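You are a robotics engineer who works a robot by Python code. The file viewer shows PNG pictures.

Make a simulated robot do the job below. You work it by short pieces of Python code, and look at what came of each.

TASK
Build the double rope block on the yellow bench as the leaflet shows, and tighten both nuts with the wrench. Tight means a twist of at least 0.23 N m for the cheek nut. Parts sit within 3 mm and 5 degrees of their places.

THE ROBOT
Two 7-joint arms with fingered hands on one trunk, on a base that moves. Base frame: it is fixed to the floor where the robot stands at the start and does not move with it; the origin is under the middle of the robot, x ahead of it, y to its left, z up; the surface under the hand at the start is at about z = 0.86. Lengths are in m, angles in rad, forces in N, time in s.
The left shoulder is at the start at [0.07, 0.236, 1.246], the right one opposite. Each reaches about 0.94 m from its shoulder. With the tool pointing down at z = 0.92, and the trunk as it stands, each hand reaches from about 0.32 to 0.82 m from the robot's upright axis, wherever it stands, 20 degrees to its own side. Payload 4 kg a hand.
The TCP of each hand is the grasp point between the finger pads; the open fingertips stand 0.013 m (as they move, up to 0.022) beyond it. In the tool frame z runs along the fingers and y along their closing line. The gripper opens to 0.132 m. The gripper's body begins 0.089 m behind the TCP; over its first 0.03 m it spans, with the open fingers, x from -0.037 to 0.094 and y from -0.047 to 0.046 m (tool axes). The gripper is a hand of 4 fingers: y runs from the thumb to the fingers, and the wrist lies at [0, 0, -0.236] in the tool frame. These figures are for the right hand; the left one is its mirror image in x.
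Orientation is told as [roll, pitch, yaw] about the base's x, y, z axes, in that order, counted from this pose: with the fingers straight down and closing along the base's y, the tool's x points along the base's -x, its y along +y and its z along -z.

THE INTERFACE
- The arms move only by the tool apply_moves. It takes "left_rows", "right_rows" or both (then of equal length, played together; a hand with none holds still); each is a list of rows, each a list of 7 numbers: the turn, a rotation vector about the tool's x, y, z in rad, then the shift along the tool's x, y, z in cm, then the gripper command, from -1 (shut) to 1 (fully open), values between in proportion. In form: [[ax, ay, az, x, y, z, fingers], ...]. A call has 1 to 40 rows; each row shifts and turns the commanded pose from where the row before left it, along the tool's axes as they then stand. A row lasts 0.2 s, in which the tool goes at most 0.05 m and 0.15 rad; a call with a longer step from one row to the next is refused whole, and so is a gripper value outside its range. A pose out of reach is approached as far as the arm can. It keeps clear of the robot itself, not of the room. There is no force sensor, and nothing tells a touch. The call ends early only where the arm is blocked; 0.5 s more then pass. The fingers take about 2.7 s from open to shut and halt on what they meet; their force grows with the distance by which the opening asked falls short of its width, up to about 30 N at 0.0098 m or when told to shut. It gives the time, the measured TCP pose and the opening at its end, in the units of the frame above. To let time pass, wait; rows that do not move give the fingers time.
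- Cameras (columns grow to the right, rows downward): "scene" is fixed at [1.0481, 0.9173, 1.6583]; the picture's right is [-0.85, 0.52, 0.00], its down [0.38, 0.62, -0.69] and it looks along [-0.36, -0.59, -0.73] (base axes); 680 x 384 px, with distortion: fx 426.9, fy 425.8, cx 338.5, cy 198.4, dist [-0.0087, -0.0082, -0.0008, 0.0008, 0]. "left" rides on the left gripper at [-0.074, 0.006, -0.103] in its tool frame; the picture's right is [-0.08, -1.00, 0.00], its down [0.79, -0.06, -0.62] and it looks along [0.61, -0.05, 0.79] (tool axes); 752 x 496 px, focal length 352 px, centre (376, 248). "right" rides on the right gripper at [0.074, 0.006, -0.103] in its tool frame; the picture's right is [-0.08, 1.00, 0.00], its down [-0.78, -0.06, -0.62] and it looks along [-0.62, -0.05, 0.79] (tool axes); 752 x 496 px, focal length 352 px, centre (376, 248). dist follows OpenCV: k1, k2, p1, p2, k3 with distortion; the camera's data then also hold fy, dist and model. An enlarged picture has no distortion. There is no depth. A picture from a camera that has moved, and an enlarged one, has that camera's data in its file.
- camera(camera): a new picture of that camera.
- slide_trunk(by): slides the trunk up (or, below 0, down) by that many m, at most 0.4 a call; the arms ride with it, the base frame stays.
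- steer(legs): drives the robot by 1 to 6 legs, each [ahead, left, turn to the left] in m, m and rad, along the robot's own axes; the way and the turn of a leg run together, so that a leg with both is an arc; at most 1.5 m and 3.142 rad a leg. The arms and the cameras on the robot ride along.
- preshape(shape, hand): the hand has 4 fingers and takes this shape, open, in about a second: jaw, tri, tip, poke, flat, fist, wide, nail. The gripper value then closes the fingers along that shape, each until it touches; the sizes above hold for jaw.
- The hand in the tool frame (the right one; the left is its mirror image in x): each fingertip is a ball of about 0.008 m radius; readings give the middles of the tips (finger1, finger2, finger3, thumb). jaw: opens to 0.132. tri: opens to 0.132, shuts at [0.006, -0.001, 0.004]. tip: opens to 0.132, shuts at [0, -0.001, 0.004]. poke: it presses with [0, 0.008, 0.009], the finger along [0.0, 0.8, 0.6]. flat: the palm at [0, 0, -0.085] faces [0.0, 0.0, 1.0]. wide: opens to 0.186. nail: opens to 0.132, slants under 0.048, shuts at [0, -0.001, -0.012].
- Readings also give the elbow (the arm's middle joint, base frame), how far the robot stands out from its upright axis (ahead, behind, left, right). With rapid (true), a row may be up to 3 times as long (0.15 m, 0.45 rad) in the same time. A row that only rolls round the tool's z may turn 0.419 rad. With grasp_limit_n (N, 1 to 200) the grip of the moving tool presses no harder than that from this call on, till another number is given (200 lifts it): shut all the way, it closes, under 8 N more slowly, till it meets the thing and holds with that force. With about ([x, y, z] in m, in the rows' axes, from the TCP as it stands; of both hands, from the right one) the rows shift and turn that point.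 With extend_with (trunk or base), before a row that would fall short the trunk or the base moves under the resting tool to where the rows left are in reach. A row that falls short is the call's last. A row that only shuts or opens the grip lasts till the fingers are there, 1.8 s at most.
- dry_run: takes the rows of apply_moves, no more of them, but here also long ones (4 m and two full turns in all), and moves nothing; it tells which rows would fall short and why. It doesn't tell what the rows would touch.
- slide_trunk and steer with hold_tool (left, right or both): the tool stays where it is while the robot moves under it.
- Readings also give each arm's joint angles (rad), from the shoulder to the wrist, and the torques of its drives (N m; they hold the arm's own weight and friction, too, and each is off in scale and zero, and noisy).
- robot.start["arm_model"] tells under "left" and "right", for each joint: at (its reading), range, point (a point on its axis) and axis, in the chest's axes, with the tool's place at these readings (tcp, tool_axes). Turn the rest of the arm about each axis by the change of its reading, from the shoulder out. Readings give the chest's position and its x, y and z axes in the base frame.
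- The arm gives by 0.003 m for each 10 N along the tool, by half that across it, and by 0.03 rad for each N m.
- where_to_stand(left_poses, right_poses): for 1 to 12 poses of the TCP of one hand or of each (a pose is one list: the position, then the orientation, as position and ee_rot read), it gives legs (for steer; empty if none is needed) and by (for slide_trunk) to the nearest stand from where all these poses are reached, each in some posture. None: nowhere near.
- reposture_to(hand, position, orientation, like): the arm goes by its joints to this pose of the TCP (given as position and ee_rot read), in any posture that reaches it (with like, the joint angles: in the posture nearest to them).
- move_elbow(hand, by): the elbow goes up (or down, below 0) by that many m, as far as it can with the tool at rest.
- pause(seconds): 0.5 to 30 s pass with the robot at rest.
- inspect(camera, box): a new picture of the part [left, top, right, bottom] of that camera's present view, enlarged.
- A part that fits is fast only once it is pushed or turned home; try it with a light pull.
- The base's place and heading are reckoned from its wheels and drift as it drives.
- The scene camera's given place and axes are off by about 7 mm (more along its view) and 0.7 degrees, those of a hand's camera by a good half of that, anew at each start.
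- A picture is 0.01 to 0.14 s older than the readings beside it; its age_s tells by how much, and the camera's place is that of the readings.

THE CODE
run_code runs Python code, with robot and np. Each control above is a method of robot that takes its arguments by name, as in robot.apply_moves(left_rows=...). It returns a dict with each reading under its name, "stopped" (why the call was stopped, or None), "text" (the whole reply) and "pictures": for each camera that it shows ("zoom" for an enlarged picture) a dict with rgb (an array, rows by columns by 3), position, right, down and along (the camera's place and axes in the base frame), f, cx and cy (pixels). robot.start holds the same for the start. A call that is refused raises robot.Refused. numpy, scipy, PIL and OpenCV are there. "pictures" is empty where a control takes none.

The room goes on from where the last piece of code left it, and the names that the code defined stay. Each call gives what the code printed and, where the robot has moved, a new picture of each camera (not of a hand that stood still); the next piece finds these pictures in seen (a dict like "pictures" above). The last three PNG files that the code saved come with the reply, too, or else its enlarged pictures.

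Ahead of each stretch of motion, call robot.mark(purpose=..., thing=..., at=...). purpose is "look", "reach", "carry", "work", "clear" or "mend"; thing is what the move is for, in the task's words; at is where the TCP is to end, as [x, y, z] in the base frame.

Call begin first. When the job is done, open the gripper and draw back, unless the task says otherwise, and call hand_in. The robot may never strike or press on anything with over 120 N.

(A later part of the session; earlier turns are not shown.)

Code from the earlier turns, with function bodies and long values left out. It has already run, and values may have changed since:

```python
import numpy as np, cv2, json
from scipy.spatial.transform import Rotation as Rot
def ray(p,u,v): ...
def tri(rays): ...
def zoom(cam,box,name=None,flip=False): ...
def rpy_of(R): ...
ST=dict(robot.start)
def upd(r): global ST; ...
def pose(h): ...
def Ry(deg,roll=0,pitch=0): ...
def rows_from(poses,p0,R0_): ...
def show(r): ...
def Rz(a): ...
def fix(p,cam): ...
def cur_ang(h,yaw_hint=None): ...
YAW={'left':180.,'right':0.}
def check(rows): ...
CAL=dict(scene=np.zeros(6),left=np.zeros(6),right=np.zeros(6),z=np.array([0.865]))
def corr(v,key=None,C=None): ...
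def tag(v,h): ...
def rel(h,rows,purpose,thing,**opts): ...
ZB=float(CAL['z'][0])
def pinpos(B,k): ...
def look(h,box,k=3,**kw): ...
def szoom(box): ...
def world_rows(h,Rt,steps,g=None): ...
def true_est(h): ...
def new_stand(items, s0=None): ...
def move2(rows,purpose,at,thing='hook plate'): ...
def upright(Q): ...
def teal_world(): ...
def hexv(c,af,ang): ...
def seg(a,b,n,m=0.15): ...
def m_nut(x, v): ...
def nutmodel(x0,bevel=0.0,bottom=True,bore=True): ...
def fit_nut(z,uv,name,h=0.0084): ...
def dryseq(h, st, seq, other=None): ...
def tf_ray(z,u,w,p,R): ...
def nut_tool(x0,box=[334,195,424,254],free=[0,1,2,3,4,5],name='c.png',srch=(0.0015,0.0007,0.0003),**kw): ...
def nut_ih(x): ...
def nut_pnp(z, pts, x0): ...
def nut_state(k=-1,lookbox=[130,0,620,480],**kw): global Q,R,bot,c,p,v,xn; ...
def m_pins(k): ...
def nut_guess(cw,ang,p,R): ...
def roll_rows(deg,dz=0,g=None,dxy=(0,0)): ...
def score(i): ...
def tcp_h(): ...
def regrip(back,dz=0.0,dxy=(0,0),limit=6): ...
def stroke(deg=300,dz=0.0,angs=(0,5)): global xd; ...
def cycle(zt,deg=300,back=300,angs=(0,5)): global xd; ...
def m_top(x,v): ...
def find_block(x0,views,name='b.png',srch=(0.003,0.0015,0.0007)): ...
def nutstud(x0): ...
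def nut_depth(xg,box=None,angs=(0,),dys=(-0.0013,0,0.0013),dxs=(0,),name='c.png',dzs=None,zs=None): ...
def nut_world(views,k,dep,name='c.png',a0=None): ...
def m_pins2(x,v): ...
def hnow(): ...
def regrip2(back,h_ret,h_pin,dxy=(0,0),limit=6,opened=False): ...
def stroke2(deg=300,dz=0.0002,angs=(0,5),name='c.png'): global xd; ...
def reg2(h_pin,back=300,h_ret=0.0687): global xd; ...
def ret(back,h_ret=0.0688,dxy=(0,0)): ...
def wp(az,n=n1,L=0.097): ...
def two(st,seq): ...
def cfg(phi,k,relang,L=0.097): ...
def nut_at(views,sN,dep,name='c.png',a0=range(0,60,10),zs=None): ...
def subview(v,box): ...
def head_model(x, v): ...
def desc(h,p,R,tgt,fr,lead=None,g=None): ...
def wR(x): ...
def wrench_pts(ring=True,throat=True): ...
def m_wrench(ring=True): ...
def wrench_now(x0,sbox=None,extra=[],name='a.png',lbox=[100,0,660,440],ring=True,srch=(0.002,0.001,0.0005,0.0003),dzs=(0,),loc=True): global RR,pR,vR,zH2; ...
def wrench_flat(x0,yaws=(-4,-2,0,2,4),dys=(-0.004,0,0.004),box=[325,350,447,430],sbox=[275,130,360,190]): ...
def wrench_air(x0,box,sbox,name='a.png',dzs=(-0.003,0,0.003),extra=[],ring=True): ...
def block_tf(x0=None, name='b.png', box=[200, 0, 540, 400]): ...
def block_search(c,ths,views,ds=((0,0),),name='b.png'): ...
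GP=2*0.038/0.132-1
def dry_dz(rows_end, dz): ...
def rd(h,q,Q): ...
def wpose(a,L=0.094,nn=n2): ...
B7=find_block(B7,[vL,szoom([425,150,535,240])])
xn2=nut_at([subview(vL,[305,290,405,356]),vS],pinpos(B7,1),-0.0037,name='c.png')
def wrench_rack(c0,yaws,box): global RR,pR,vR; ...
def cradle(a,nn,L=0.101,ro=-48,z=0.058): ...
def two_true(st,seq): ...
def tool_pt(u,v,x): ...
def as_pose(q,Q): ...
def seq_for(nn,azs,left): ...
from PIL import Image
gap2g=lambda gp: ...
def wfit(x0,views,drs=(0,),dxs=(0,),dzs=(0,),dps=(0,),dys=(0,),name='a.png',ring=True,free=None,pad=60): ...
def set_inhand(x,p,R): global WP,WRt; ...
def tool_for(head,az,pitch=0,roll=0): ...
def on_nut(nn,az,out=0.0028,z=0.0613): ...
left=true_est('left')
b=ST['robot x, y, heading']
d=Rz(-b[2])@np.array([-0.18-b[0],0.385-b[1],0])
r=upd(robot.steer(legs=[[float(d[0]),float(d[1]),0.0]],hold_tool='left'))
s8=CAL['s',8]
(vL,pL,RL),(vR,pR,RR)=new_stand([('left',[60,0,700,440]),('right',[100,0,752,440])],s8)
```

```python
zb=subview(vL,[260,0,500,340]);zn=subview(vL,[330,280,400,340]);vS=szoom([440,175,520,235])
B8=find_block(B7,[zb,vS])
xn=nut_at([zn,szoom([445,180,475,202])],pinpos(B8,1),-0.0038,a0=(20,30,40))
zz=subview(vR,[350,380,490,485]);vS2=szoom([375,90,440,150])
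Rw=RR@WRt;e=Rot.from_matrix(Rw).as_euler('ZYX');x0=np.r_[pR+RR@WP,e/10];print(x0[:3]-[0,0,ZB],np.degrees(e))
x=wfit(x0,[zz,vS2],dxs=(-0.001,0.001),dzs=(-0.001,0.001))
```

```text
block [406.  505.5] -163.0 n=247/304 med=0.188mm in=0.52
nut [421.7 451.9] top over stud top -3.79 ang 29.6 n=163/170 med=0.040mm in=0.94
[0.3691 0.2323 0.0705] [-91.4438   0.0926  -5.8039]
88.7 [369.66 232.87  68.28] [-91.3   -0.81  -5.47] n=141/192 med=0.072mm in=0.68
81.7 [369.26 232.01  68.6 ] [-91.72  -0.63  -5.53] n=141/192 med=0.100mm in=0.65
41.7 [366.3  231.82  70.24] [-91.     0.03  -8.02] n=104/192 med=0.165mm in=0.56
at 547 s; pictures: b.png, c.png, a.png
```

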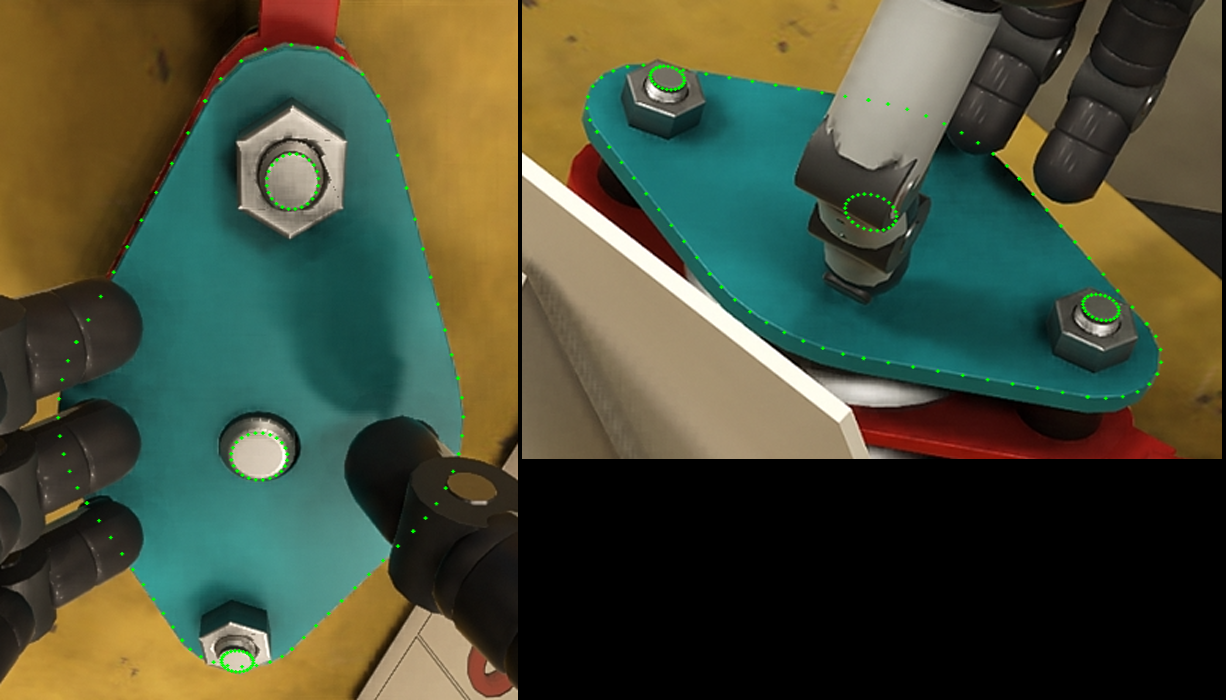

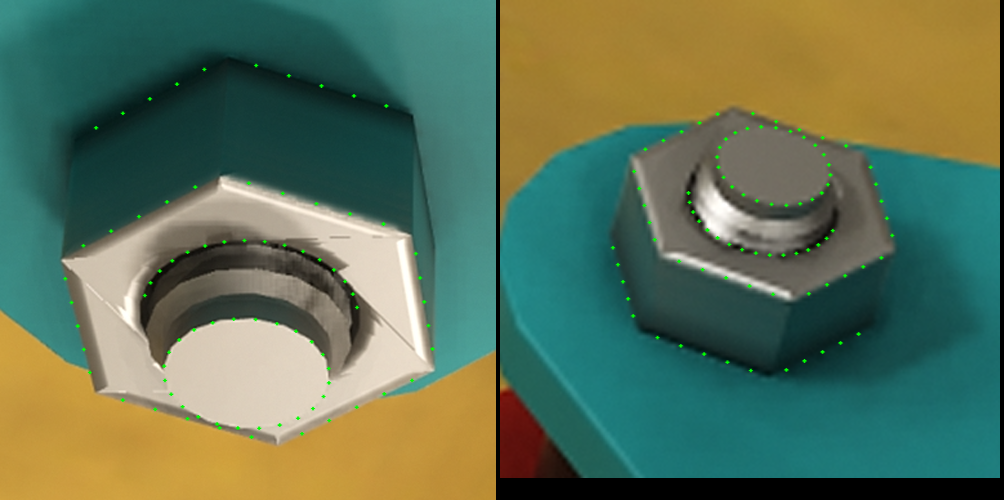

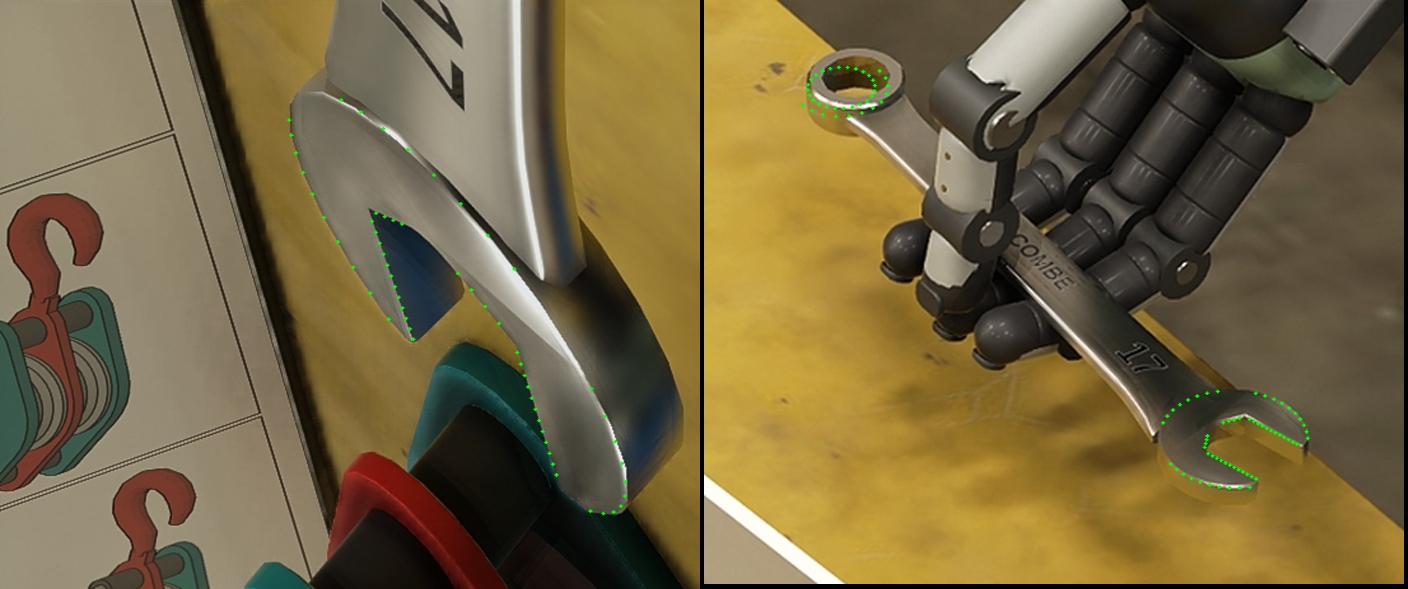

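```python
xn2=xn.copy();xw=x.copy();xw[4]=0.0;xw[2]+=0.0008;set_inhand(xw,pR,RR)
q,Q=on_nut(xn2,284.6,0.041,0.0645);print(q-[0,0,ZB],np.degrees(rpy_of(Q)))
pt,Rt=true_est('right');p,R=pose('right')
def path_to(h,q,Q,n,g,arc=0.0,via=None):
    pt,Rt=true_est(h);p,R=pose(h);rv=Rot.from_matrix(Q@Rt.T).as_rotvec();poses=[]
    for k in range(1,n+1):
        s=k/n;f=s*s*(3-2*s)
        c=pt+(q-pt)*f if via is None else (1-f)**2*pt+2*f*(1-f)*np.array(via)+f*f*q
        a,b=rd(h,c+[0,0,arc*4*f*(1-f)],Rot.from_rotvec(rv*f).as_matrix()@Rt);poses.append((a,b,g))
    return rows_from(poses,p,R)
rr=path_to('right',q,Q,16,-1,via=[0.47,0.23,q[2]])
th=B8[2]*10;ax=np.array([np.sin(th),-np.cos(th)]);print('to nut 1',np.degrees(np.arctan2(ax[1],ax[0])))
ptl,Rtl=true_est('left');pl,Rl=pose('left')
tl=B8[:2]+0.007*ax+np.array([-0.0010,0.0012])+0.001*np.array([ax[1],-ax[0]])
dl=tl-ptl[:2];print(dl,ptl[2]-ZB)
dz=ZB+0.056-0.8615-0.0735
st=[[dl[0]*f,dl[1]*f,0] for f in (0.2,0.3,0.3,0.2)]+[[0,0,dz*f] for f in (0.25,0.25,0.2,0.2,0.1)]
lr=[[0,0,0,0,0,0,GP]]*(16-9+2)+world_rows('left',Rl,st,GP);rr+=[[0,0,0,0,0,0,-1.0]]*2
rows={'left_rows':[[float(x) for x in w] for w in lr],'right_rows':rr}
d=check(rows);print(d,dz)
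if 'every row' in d:
    move2(rows,'carry',rd('right',q,Q)[0],'wrench')
    print(ST['right_fingertips']);print(true_est('right')[0]-[0,0,ZB],true_est('left')[0]-[0,0,ZB])
```

```text
head top in tool [-100.6    8.   -18.7]
[0.4846 0.323  0.0585] [-50.2737  -0.1447 103.6462]
to nut 1 106.95083507732599
[0.0046 0.0011] 0.07352293716849956
every row is in reach -0.017522937168499494
left [0.4027 0.5182 0.9283] [  0.69   0.   108.17] gap 0.0391 q [1.501, 0.305, -2.053, 1.276, -1.072, 0.086, -0.253] elb [0.2258, 0.6995, 1.3749]
right [0.4825 0.3279 0.92  ] [-50.31  -0.23 104.16] gap 0.0002 q [1.278, 0.445, -2.122, 1.552, -0.063, -0.805, -1.166] elb [0.2019, 0.0246, 1.303]
t 550.7 stopped None chest [-0.1738, 0.3827, 1.4124] base [-0.1747, 0.3835, 0.008]
[[0.0228, 0.0027, 0.0039], [0.0001, 0.0089, 0.0069], [-0.0228, 0.0018, 0.0046], [-0.0001, -0.0013, -0.0002]]
[0.4846 0.3225 0.0585] [0.4067 0.5136 0.0668]
at 551 s; pictures: scene, right, left
```

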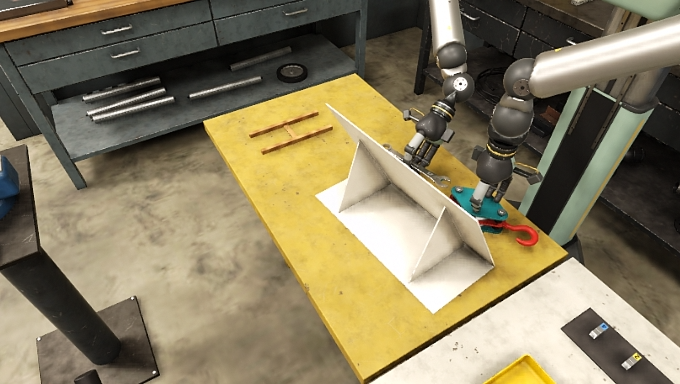

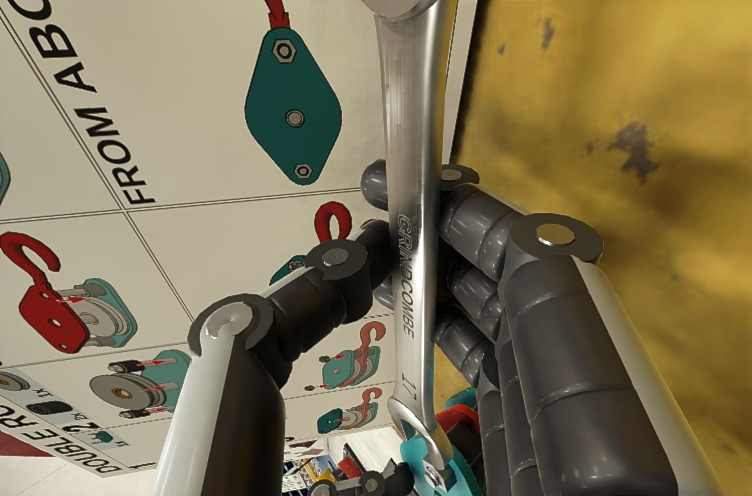

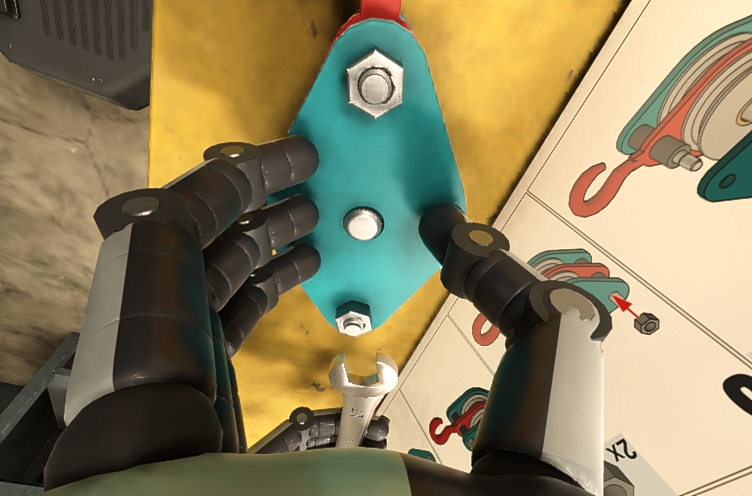

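```python
def relook():
    global vL,pL,RL,vR,pR,RR
    vL,pL,RL=look('left',[60,0,700,440]);vR,pR,RR=look('right',[100,0,752,440])
    for h,p_ in (('left',pL),('right',pR)): print(h,np.round((p_-true_est(h)[0])*1000,2))
relook()
zn=subview(vL,[318,285,388,345]);zw=subview(vL,[310,340,420,420]);zz=subview(vR,[350,385,490,490]);sS=szoom([420,165,475,202])
xn=nut_at([zn,szoom([445,180,475,202])],pinpos(B8,1),-0.0038,a0=(20,30,40))
Rw=RR@WRt;e=Rot.from_matrix(Rw).as_euler('ZYX');x0=np.r_[pR+RR@WP,e/10];print(x0[:3]-[0,0,ZB],np.degrees(e))
x=wfit(x0,[zw,zz,sS],dxs=(-0.001,0.001),dzs=(-0.002,0,0.002),ring=False)
```

```text
located n=44 med=0.25mm d= [-1.43 -0.04 -1.13  1.46  0.49 -0.05] sd [0.34 0.21 0.34 0.89 1.42 0.72]
tcp [0.4057 0.5134 0.9281] [  0.74  -0.14 107.6 ]
few matches 0
tcp [0.4823 0.3223 0.9206] [-50.39  -0.2  103.67]
left [-1.09 -0.25 -0.18]
right [-2.35 -0.28  0.62]
nut [423.3 450.6] top over stud top -3.81 ang 28.4 n=159/165 med=0.057mm in=0.91
[0.4395 0.4154 0.0652] [-75.3793   0.0539   0.1198]
115.6 [439.06 419.78  65.61] [-76.46  -0.58   0.1 ] n=146/180 med=0.070mm in=0.84
87.7 [438.36 419.07  64.77] [-75.17  -2.12   0.92] n=127/180 med=0.088mm in=0.76
72.2 [439.75 417.47  64.21] [-76.36  -0.69   0.6 ] n=109/180 med=0.074mm in=0.73
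at 563 s; pictures: c.png
```

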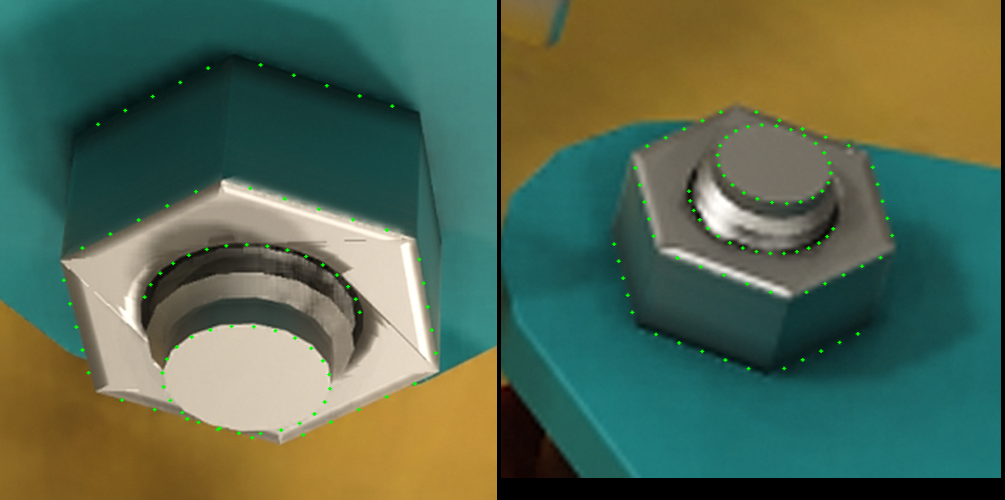

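```python
def snap(boxL,boxS):
    a=subview(vL,boxL);b=szoom(boxS);return a,b
zw,sS=snap([300,280,430,425],[420,165,475,202])
x=wfit(x,[zw,sS],dys=(0,-0.002),ring=False)
def rel_nut(x,xn):
    t=x[3]*10+np.radians(15);d=x[:2]-xn[:2];u=np.array([np.cos(t),np.sin(t)])
    print('out %.1f lateral(ccw side +) %.1f top %.1f az %.1f nut-az %.1f pitch %.1f roll %.1f'%(d@u*1000,d@[-u[1],u[0]]*1000,(x[2]-ZB)*1000,np.degrees(x[3]*10)%360,(np.degrees(xn[4]*10)+15-np.degrees(x[3]*10)+30)%60-30,np.degrees(x[4]*10),np.degrees(x[5]*10)))
rel_nut(x,xn)
```

```text
12.9 [439.66 422.23  67.06] [-71.08  -0.73  -3.02] n=25/120 med=0.081mm in=0.84
9.1 [439.46 422.41  67.45] [-72.31  -2.13  -0.95] n=30/120 med=0.119mm in=0.70
out 32.7 lateral(ccw side +) -2.3 top 67.1 az 288.9 nut-az -5.5 pitch -0.7 roll -3.0
at 567 s; pictures: a.png
```

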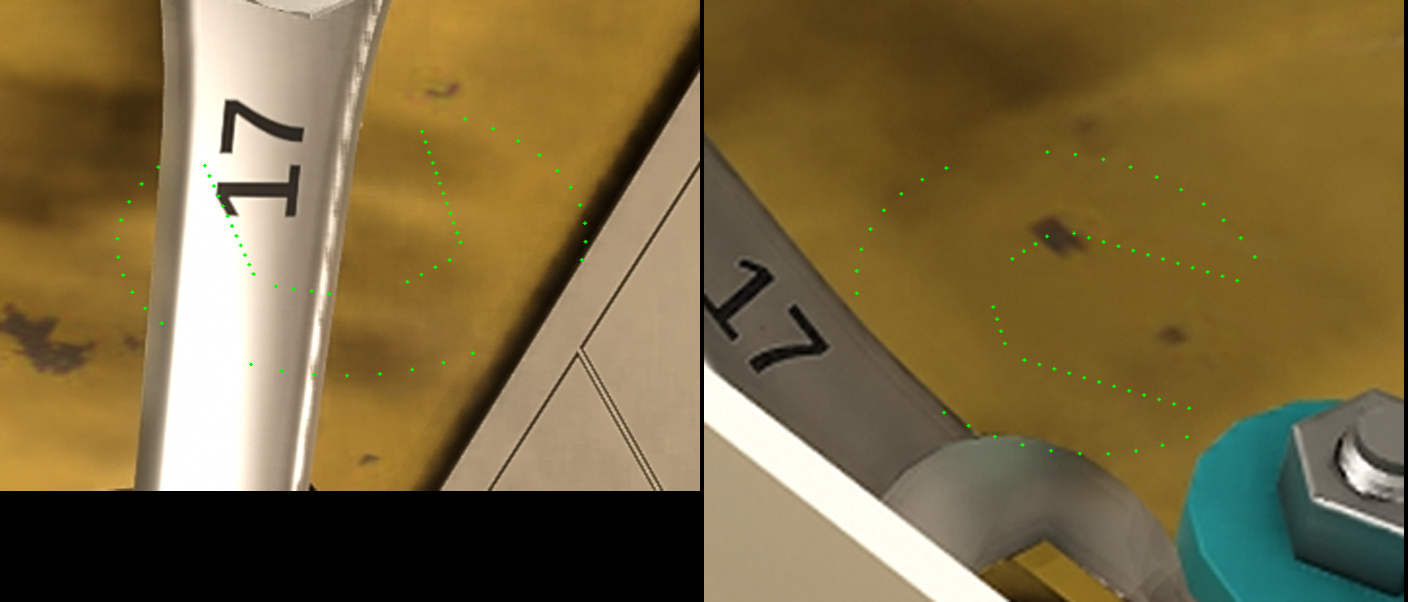

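```python
pics={}
for c in ['left','right']:
    r=robot.camera(camera=c);upd(r);pics[c]=r['pictures'][c];Image.fromarray(r['pictures'][c]['rgb']).save(f'/tmp/now_{c}.png')
sS=szoom([385,130,495,215]);Image.fromarray(sS['rgb']).save('/tmp/now_scene.png');print(ST['t'])
```

```text
550.7
at 572 s; pictures: now_left.png, now_right.png, now_scene.png
```

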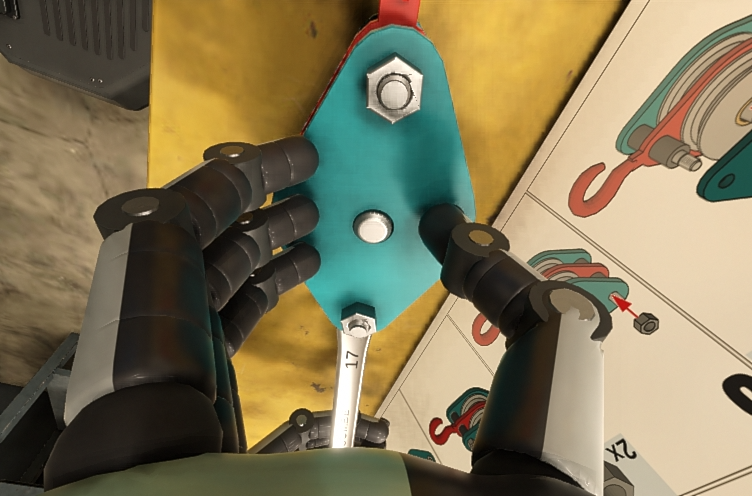

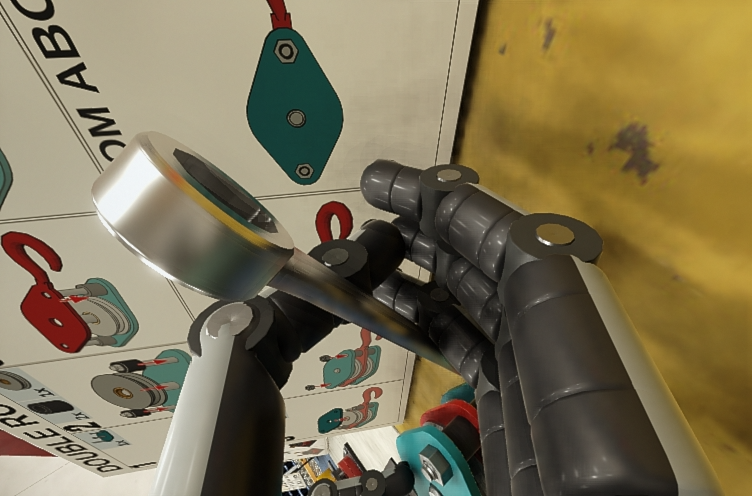

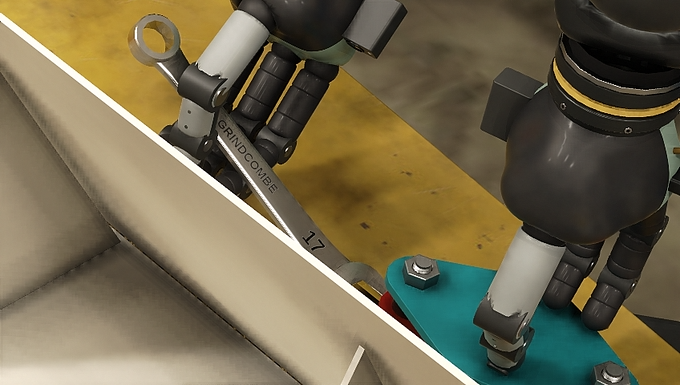

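```python
pl,Rl=pose('left')
r=rel('left',world_rows('left',Rl,[[0,0,0.006],[0,0,0.007],[0,0,0.004]],GP),'mend','block')
print(true_est('right')[0]-[0,0,ZB],true_est('left')[0]-[0,0,ZB],ST['right_fingertips'])
```

```text
left [0.4019 0.5184 0.9342] [  1.09   0.   108.17] gap 0.0378 q [1.517, 0.323, -2.042, 1.309, -1.087, 0.086, -0.243] elb [0.2269, 0.7076, 1.3812]
right [0.4847 0.328  0.919 ] [-50.19  -0.23 104.16] gap 0.0002 q [1.279, 0.449, -2.122, 1.56, -0.063, -0.81, -1.168] elb [0.2022, 0.0269, 1.3042]
t 573.2 stopped None chest [-0.1684, 0.3829, 1.4125] base [-0.1746, 0.3835, 0.008]
[[-0.023, 0.0268, 0.006], [-0.0002, 0.0269, 0.0048], [0.0232, 0.027, 0.0044], [-0.0004, -0.0294, 0.0035]]
[0.4868 0.3226 0.0575] [0.4059 0.5138 0.0727] [[0.0228, 0.0027, 0.0039], [-0.0002, 0.0082, 0.0054], [-0.0233, 0.0022, 0.0043], [0.0, -0.001, 0.0018]]
at 573 s; pictures: scene, left
```

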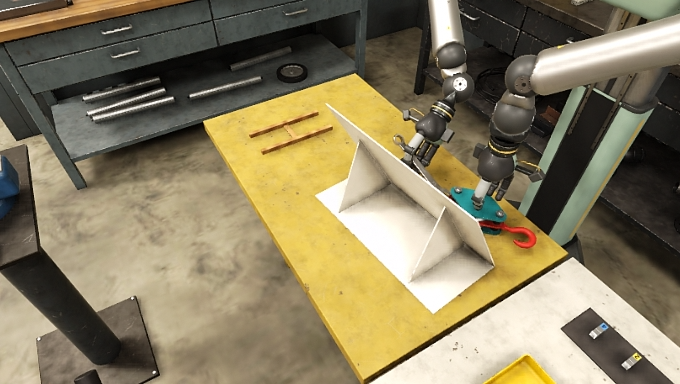

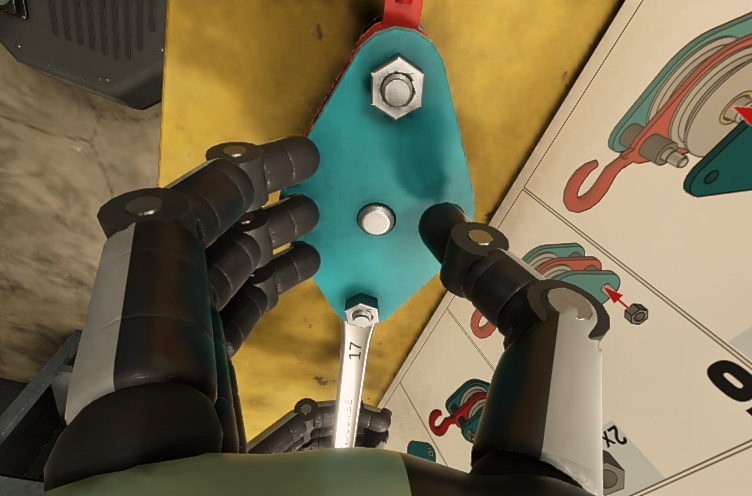

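```python
vL,pL,RL=look('left',[60,0,752,440]);print(np.round((pL-true_est('left')[0])*1000,2))
zb=subview(vL,[260,0,500,340]);vS=szoom([440,175,520,235])
B9=block_search(B8[:2]+[0.004,-0.002],[-163,-166],[zb,vS],ds=((0,0),(0.003,0),(0.006,0)))
sS=szoom([395,125,475,205]);Image.fromarray(sS['rgb']).resize((900,900*sS['rgb'].shape[0]//sS['rgb'].shape[1])).save('/tmp/s.png')
zw=subview(vL,[280,300,420,455]);Image.fromarray(zw['rgb']).save('/tmp/l.png')
```

```text
located n=81 med=0.16mm d= [-0.46 -0.01  0.49  1.01 -0.25  0.98] sd [0.36 0.33 0.44 0.99 1.23 0.78]
tcp [0.4042 0.5152 0.936 ] [  1.    -0.09 107.61]
[-1.71  1.38  1.78]
block [410.8 506.4] -164.9 n=247/304 med=0.202mm in=0.48
at 573 s; pictures: b.png, s.png, l.png
```

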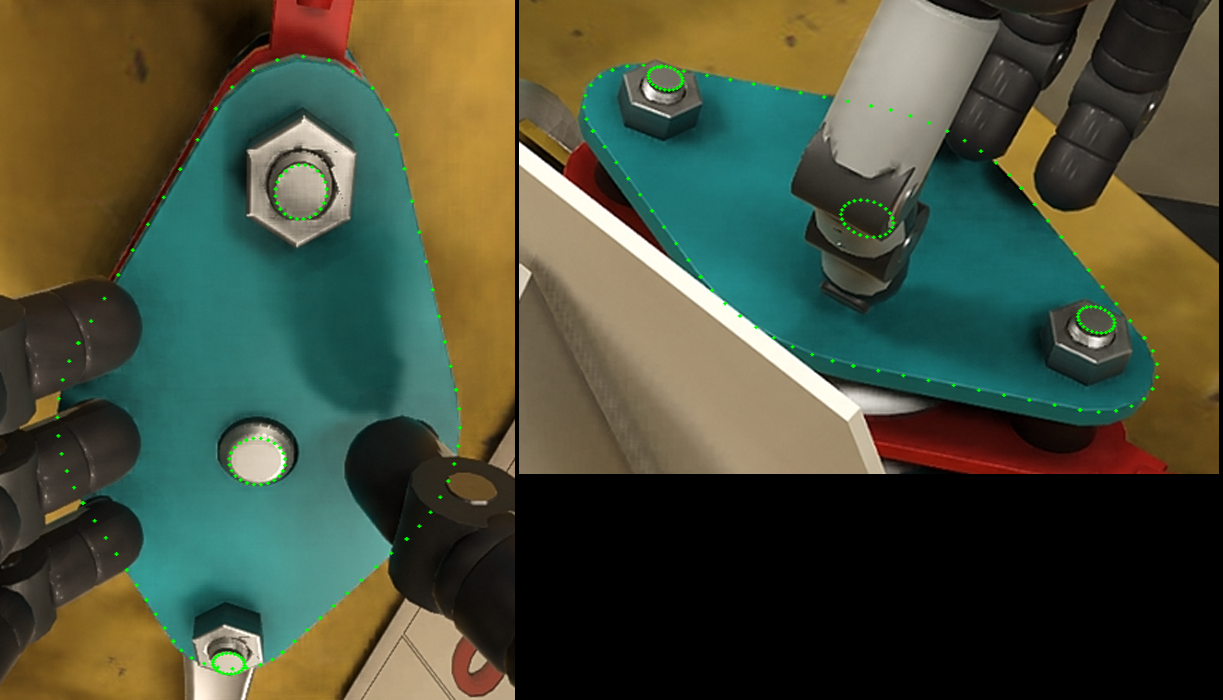

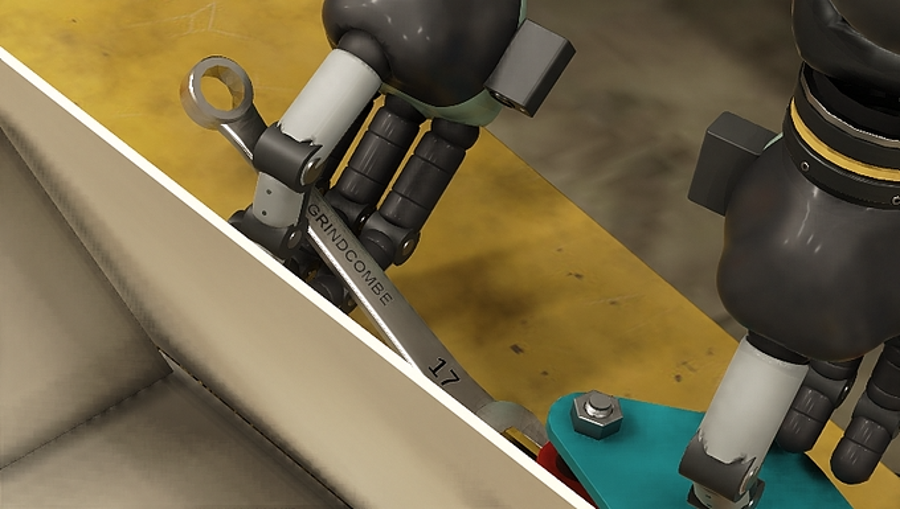

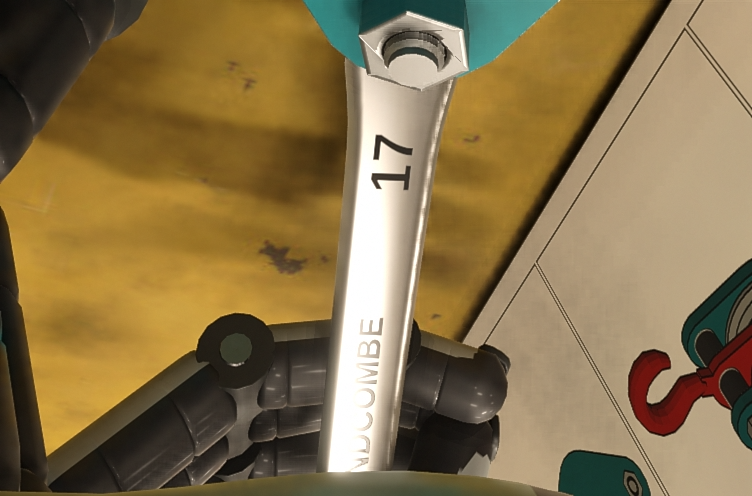

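```python
s1=szoom([425,180,455,200]);Image.fromarray(s1['rgb']).save('/tmp/s.png')
s2=szoom([400,125,445,175]);Image.fromarray(s2['rgb']).save('/tmp/s2.png')
zw=subview(vL,[310,325,400,455]);Image.fromarray(zw['rgb']).save('/tmp/l.png')
print(s1['rgb'].shape,s2['rgb'].shape,zw['rgb'].shape)
```

```text
(385, 680, 3) (385, 680, 3) (496, 752, 3)
at 573 s; pictures: s.png, s2.png, l.png
```

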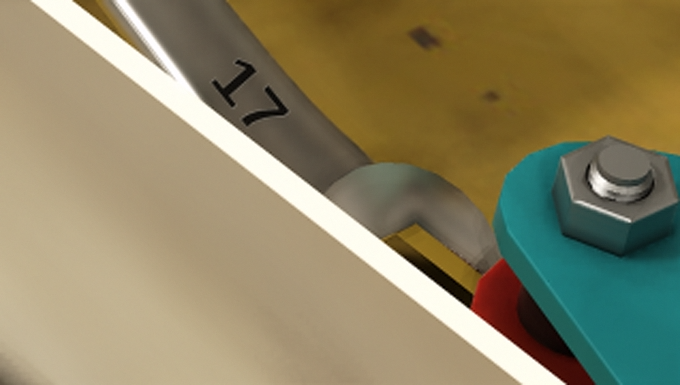

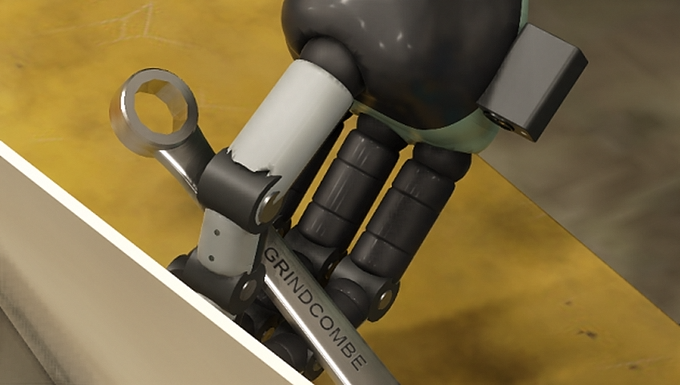

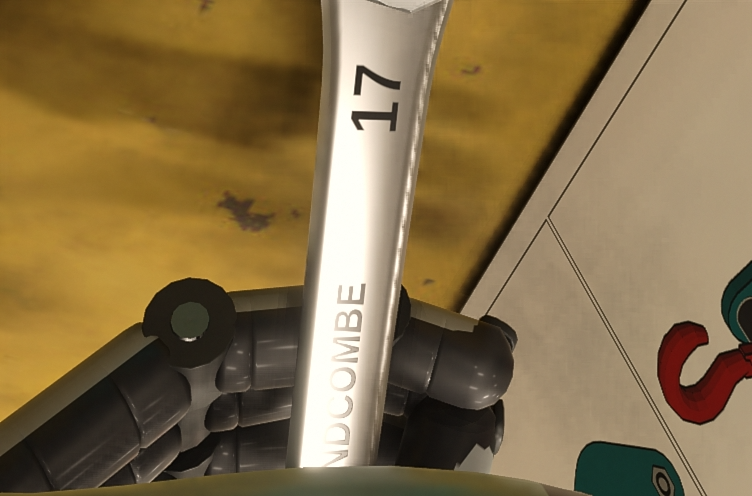

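```python
A,e=tri([ray(s1,246,125),ray(zw,399,82)]);print('7 foot',np.round((A-[0,0,ZB])*1000,1),e)
A1,e=tri([ray(s1,222,96),ray(zw,394,117)]);print('1 foot',np.round((A1-[0,0,ZB])*1000,1),e)
Bp,e=tri([ray(s2,358,364),ray(zw,352,291)]);print('E',np.round((Bp-[0,0,ZB])*1000,1),e)
A2,e=tri([ray(s1,288,112),ray(zw,357,66)]);print('7 top',np.round((A2-[0,0,ZB])*1000,1),e)
M=(A+A2)/2;d=Bp-M;print(np.degrees(np.arctan2(d[1],d[0])),np.degrees(np.arctan2(d[2],np.hypot(*d[:2]))),np.linalg.norm(d))
u=d/np.linalg.norm(d);h0=M-0.031*u
x0=np.r_[h0,np.arctan2(d[1],d[0])/10,-np.arctan2(d[2],np.hypot(*d[:2]))/10,0]
x=wfit(x0,[s1,s2],dxs=(-0.002,0,0.002),dys=(-0.003,0,0.003),dps=(-2,0,2),pad=100)
pt,Rt=true_est('right');print(pt-[0,0,ZB],[np.round((pt+Rt@np.array(f)-[0,0,ZB])*1000,1) for f in ST['right_fingertips']])
```

```text
7 foot [445.5 392.6  34.1] [2.4451130438096095e-05, 2.445113043827325e-05]
1 foot [446.9 387.3  37.5] [0.00022895901074894705, 0.00022895901074875382]
E [450.4 358.7  55.7] [0.00015580589329462636, 0.0001558058932947661]
7 top [437.1 393.5  33.6] [7.868154083772256e-05, 7.868154083756416e-05]
-75.10888952683992 31.546721502689934 0.041745091229707286
53.4 [433.22 422.56  18.17] [-75.1  -31.06  -7.23] n=65/192 med=0.057mm in=0.91
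53.3 [433.31 422.64  18.27] [-74.87 -31.28  -7.33] n=65/192 med=0.065mm in=0.92
51.6 [433.46 422.85  18.48] [-74.21 -31.91  -7.46] n=65/192 med=0.063mm in=0.89
[0.4868 0.3226 0.0575] [array([493.4, 300.8,  52.9]), array([485.7, 322.6,  47.8]), array([483.2, 345.7,  53.2]), array([488.8, 323.1,  57.1])]
at 573 s; pictures: a.png
```

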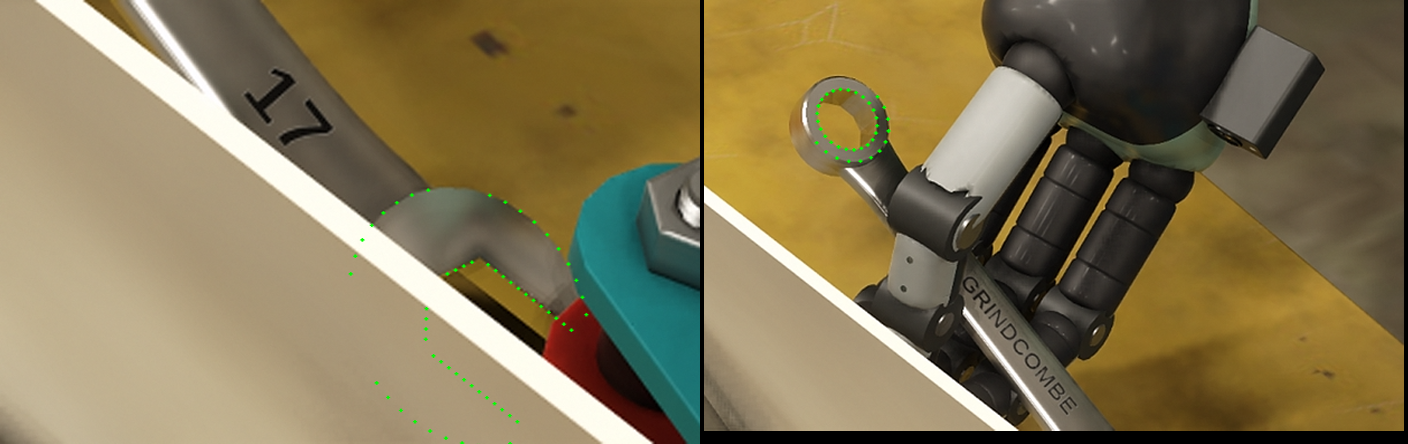

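```python
xt=x.copy();pt,Rt=true_est('right');p,R=pose('right')
az=np.degrees(xt[3]*10);uh=np.array([np.cos(xt[3]*10),np.sin(xt[3]*10),0]);nl=np.array([-uh[1],uh[0],0])   # nl: toward the thumb side
P0=xt[:3]+wR(np.r_[xt[:5],0])@np.array([-0.0159,0,-0.0068]);print('pivot',P0-[0,0,ZB])
f3=pt+Rt@np.array(ST['right_fingertips'][2]);F3=f3-nl*((f3-xt[:3])@nl)+[0,0,-0.002];F3t=Rt.T@(F3-pt);print(F3-[0,0,ZB],F3t)
def turn(v,axis,deg): return Rot.from_rotvec(np.array(axis)*np.radians(deg)).as_matrix()
poses=[];tr=[]
n=9
for k in range(1,n+1):
    s=k/n;f=s*s*(3-2*s)
    Fk=P0+turn(0,nl,10*f)@(F3-P0)
    Q=turn(0,nl,-20*f)@turn(0,uh,-12*f)@Rt
    tr.append((Fk-Q@F3t,Q))
us=turn(0,nl,-21)@uh
for f in (0.1,0.3,0.55,0.8,0.95,1):
    tr.append((Fk-0.026*f*us-0.003*f*nl-Q@F3t,Q))
for q,Q in tr[::2]:
    tips=[q+Q@np.array(t) for t in ST['right_fingertips']]
    print(np.round((q-[0,0,ZB])*1000,1),np.round(np.degrees(rpy_of(Q)),1),'low tip',round((min(t[2] for t in tips)-ZB)*1000-8,1),'max x',round(max(t[0] for t in tips)*1000+8))
rows=rows_from([(*rd('right',q,Q),-1) for q,Q in tr],p,R)
print(check({'right_rows':rows}))
```

```text
pivot [0.4306 0.4323 0.0041]
[0.4556 0.3384 0.0512] [-0.0226  0.022  -0.0163]
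[486.9 322.4  57. ] [-49.8   0.5 103.6] low tip 39.3 max x 501
[487.5 321.3  53.7] [-47.2   5.  103.6] low tip 36.1 max x 502
[488.2 319.7  48.8] [-43.5  11.6 103.5] low tip 31.4 max x 502
[488.7 318.5  44.3] [-40.1  17.5 103.5] low tip 24.8 max x 503
[488.8 318.   42.3] [-38.7  20.  103.5] low tip 21.8 max x 503
[486.1 324.8  39.5] [-38.7  20.  103.5] low tip 19.0 max x 500
[481.5 336.1  34.8] [-38.7  20.  103.5] low tip 14.4 max x 495
[479.7 340.6  33. ] [-38.7  20.  103.5] low tip 12.5 max x 493
every row is in reach
at 573 s; pictures: scene
```

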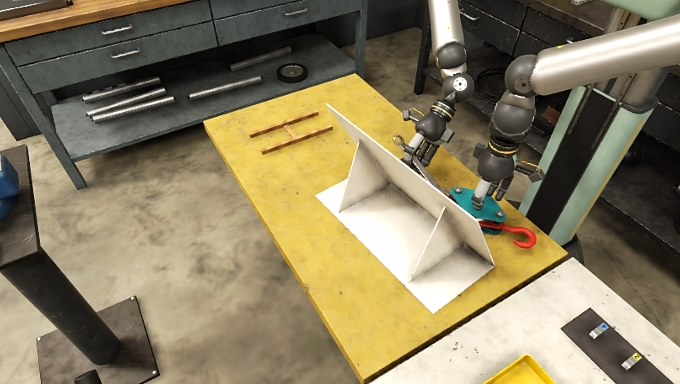

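```python
r=rel('right',rows,'mend','wrench');print(true_est('right')[0]-[0,0,ZB])
s2=szoom([395,135,475,205]);Image.fromarray(s2['rgb']).save('/tmp/s2.png')
r=robot.camera(camera='left');Image.fromarray(r['pictures']['left']['rgb']).save('/tmp/l.png')
```

```text
left [0.4021 0.5187 0.9338] [  1.09   0.   108.17] gap 0.0378 q [1.517, 0.323, -2.042, 1.307, -1.087, 0.086, -0.243] elb [0.229, 0.7048, 1.3802]
right [0.4746 0.3453 0.8935] [-38.62  20.05 104.05] gap 0.0002 q [1.173, 0.202, -1.869, 1.316, -0.74, -0.983, -1.058] elb [0.2101, 0.1118, 1.2691]
t 577.1 stopped None chest [-0.1681, 0.3834, 1.4125] base [-0.1746, 0.3835, 0.008]
[[0.0228, 0.0027, 0.0039], [-0.0002, 0.0082, 0.0054], [-0.0237, 0.0019, 0.0037], [0.0, -0.001, 0.0018]]
[0.4769 0.34   0.032 ]
at 577 s; pictures: scene, right, s2.png, l.png
```

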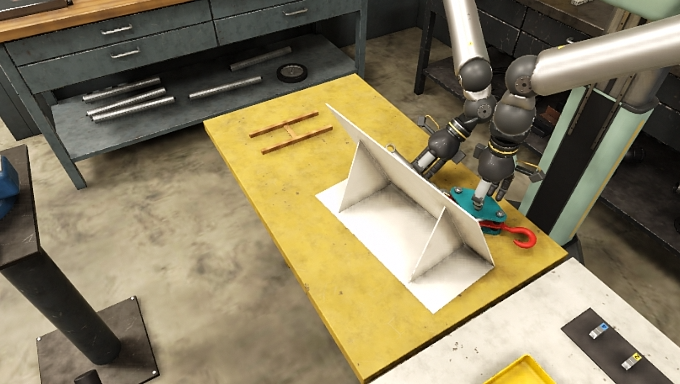

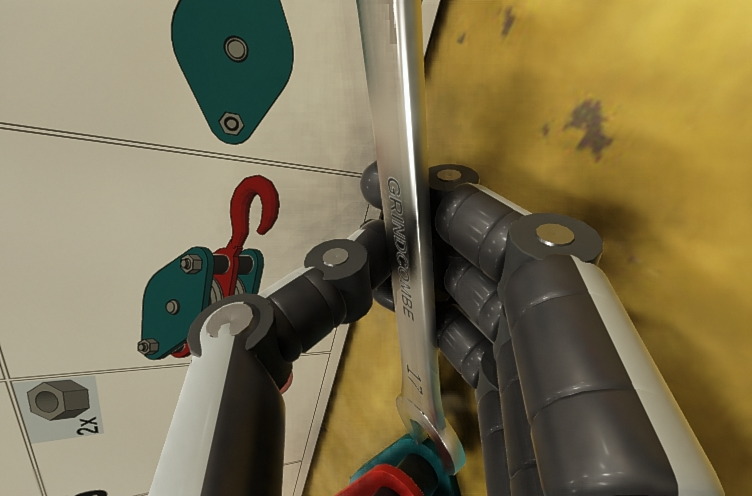

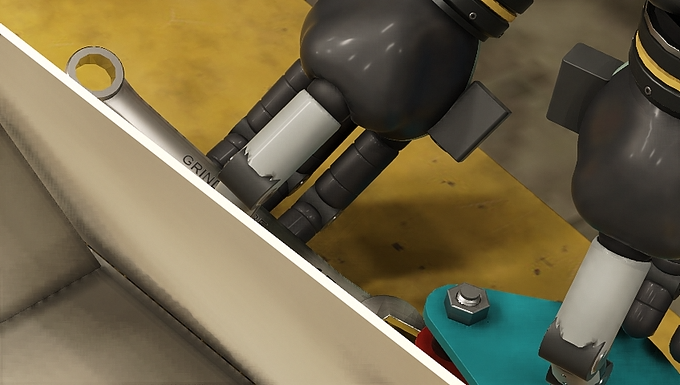

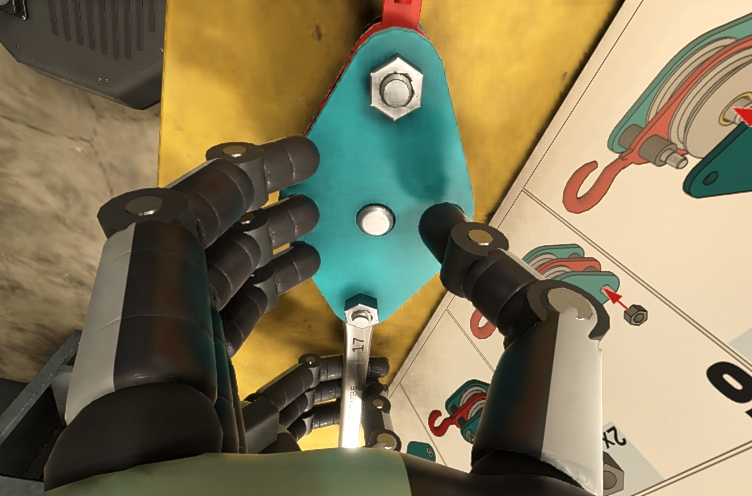

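```python
vR,pR,RR=look('right',[330,0,752,496]);print(np.round((pR-true_est('right')[0])*1000,2))
zz=subview(vR,[360,380,500,485]);s1=szoom([425,180,455,200]);s2=szoom([388,135,425,160])
x0=np.r_[0.4333,0.4226,ZB+0.016,np.radians([-72,-20,-12])/10]
x=wfit(x0,[zz,s1,s2],dxs=(-0.002,0.002),dys=(-0.003,0,0.003),drs=(-5,5),pad=100)
print('head top in tool',np.round(RR.T@(x[:3]-pR)*1000,1),np.round(np.degrees(Rot.from_matrix(WRt.T@RR.T@wR(x)).as_euler('ZYX')),1))
```

```text
located n=18 med=0.25mm d= [ 0.87  0.91 -0.69  0.   -0.18 -0.12] sd [0.25 0.27 0.31 1.4  1.47 1.26]
tcp [0.4779 0.3408 0.895 ] [-38.68  20.21 103.35]
[1.05 0.74 1.51]
104.5 [433.02 420.2   14.86] [-72.08 -19.94 -15.6 ] n=116/288 med=0.057mm in=0.95
99.9 [433.02 420.21  14.86] [-72.08 -19.92 -15.6 ] n=116/288 med=0.057mm in=0.91
98.9 [433.01 420.23  14.84] [-72.1 -19.9 -15.6] n=116/288 med=0.055mm in=0.90
head top in tool [-88.7  11.8 -25.8] [ 3.3 -0.5 -2.5]
at 577 s; pictures: none, as the robot has not moved
```

```python
xt=x.copy();set_inhand(xt,pR,RR)
n2=pinpos(B9,1);AZ=282.6
def wpath(keys,n):
    # keys: list of [hx,hy,hz,az,pitch,roll]; smooth Bezier through control points
    from scipy.special import comb
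    K=np.array(keys,float);m=len(K)-1;out=[]
    for k in range(1,n+1):
        s=k/n;f=s*s*(3-2*s);c=sum(comb(m,j)*f**j*(1-f)**(m-j)*K[j] for j in range(m+1));out.append(c)
    return np.array(out)
def wrows(C,g=-1):
    p,R=pose('right');return rows_from([(*rd('right',*tool_for(c[:3],*c[3:])),g) for c in C],p,R)
def wnow():
    pt,Rt=true_est('right');e=np.degrees(Rot.from_matrix(Rt@WRt).as_euler('ZYX'));return np.r_[pt+Rt@WP,e[0]%360,e[1],e[2]]
w0=wnow();print(w0)
t=np.radians(AZ+15);tu=np.array([np.cos(t),np.sin(t)]);uh2=uh[:2]
w3=np.r_[n2+0.041*tu,ZB+0.0635,AZ,0.5,-1.5]
w1=w0.copy();w1[:2]+=0.016*uh2;w1[2]+=0.002;w1[4]+=1
w2=w3.copy();w2[:2]+=0.004*tu;w2[2]=ZB+0.035;w2[5]=-8
C=wpath([w0,w1,w2,w3],14)
for c in C[::2]:
    q,Q=tool_for(c[:3],*c[3:]);tips=[q+Q@np.array(t) for t in ST['right_fingertips']]
    print(np.round(np.r_[np.linalg.norm(c[:2]-n2),c[2]-ZB]*1000,1),np.round(c[3:],1),np.round((q-[0,0,ZB])*1000,1),np.round(np.degrees(rpy_of(Q)),1),'low tip',round((min(t[2] for t in tips)-ZB)*1000-8,1),'max x',round(max(t[0] for t in tips)*1000+8))
rows=wrows(C);d=check({'right_rows':rows});print(d)
if 'every row' in d: r=rel('right',rows,'mend','wrench');print(wnow())
```

```text
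head top in tool [-88.7  11.8 -25.8]
[  0.4318   0.4194   0.8751 288.0358 -19.7845 -15.6495]
[34.1 13.7] [288.  -19.7 -15.6] [477.1 339.3  32. ] [-38.6  20.  103.5] low tip 12.1 max x 491
[38.2 15. ] [287.8 -18.7 -15.3] [478.4 335.1  31.9] [-38.8  19.  103.3] low tip 12.3 max x 492
[42.5 19.6] [286.9 -15.2 -13.9] [480.7 330.1  31.3] [-40.   15.3 102.5] low tip 13.1 max x 494
[44.3 28.6] [285.3  -9.3 -11. ] [483.  327.8  31.9] [-42.4   9.2 101. ] low tip 14.5 max x 496
[43.8 41.1] [283.7  -3.5  -7.3] [484.3 328.7  36.5] [-45.7   3.2  99.4] low tip 18.8 max x 497
[42.3 53.8] [282.8  -0.2  -3.8] [484.7 330.9  45.2] [-48.9  -0.3  98.5] low tip 27.5 max x 497
[41.2 62.3] [282.6   0.5  -1.8] [484.6 332.1  53.3] [-50.9  -1.2  98.4] low tip 35.5 max x 497
every row is in reach
left [0.402  0.5186 0.9338] [  1.09   0.   108.17] gap 0.0378 q [1.517, 0.321, -2.042, 1.307, -1.087, 0.086, -0.243] elb [0.229, 0.7048, 1.3802]
right [0.4817 0.3382 0.9181] [-51.17  -1.26  98.95] gap 0.0002 q [1.237, 0.407, -2.077, 1.538, -0.094, -0.904, -1.098] elb [0.2035, 0.0378, 1.2913]
t 580.1 stopped None chest [-0.1683, 0.3831, 1.4125] base [-0.1746, 0.3835, 0.008]
[[0.0228, 0.0027, 0.0039], [-0.0002, 0.0082, 0.0054], [-0.0237, 0.0019, 0.0037], [0.0, -0.001, 0.0018]]
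[  0.4438   0.4164   0.927  282.6097   0.5299  -1.479 ]
at 580 s; pictures: scene, right
```

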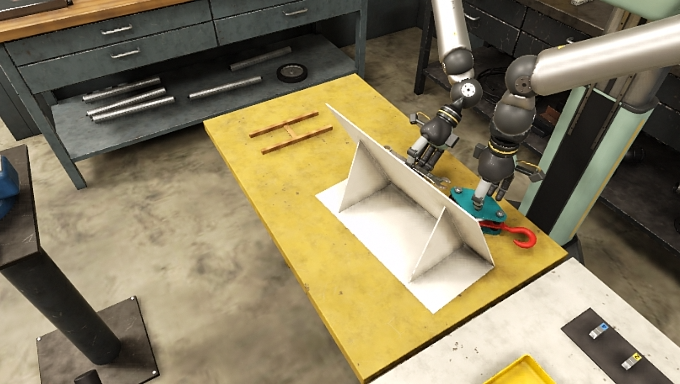

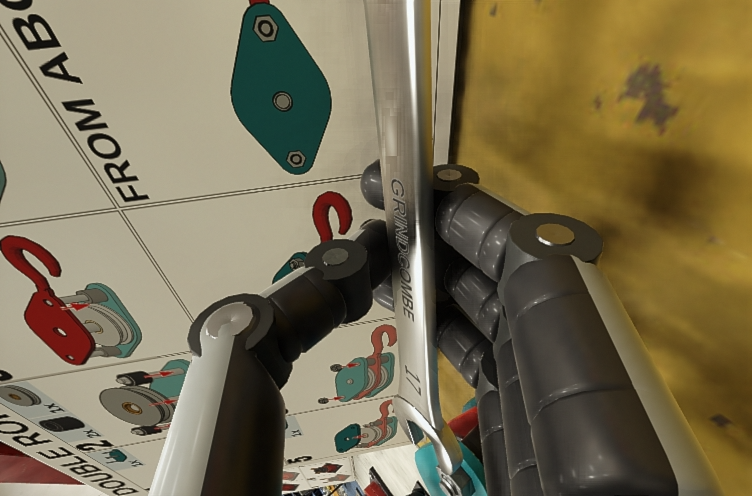

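```python
zn=subview(vL,[326,280,396,340]);zw=subview(vL,[315,335,425,415]);sS=szoom([425,168,475,200]);sn=szoom([445,180,475,202])
def rview(box):
    # right-camera zoom placed by the calibrated stand
    v=corr(tag(fix(zoom('right',box),'right'),'right'));return v
zz=rview([360,385,500,492])
xn=nut_at([zn,sn],n2,-0.0038,a0=(20,30,40))
w=wnow();x0=np.r_[w[:3],np.radians(w[3:])/10]
x=wfit(x0,[zw,sS],dxs=(-0.002,0,0.002),dys=(-0.002,0.001),dzs=(-0.002,0,0.002),ring=False,pad=40)
rel_nut(x,xn)
```

```text
nut [424.9 452.2] top over stud top -3.66 ang 28.3 n=158/165 med=0.094mm in=0.94
82.7 [445.   417.74  66.96] [281.73   1.4   -0.19] n=109/120 med=0.056mm in=0.81
81.2 [444.99 417.76  66.97] [281.7   1.4  -0.2] n=111/120 med=0.065mm in=0.79
81.0 [445.   417.72  66.95] [281.7    1.39  -0.19] n=113/120 med=0.060mm in=0.77
out 39.8 lateral(ccw side +) 2.4 top 67.0 az 281.7 nut-az 1.6 pitch 1.4 roll -0.2
at 580 s; pictures: c.png, a.png
```

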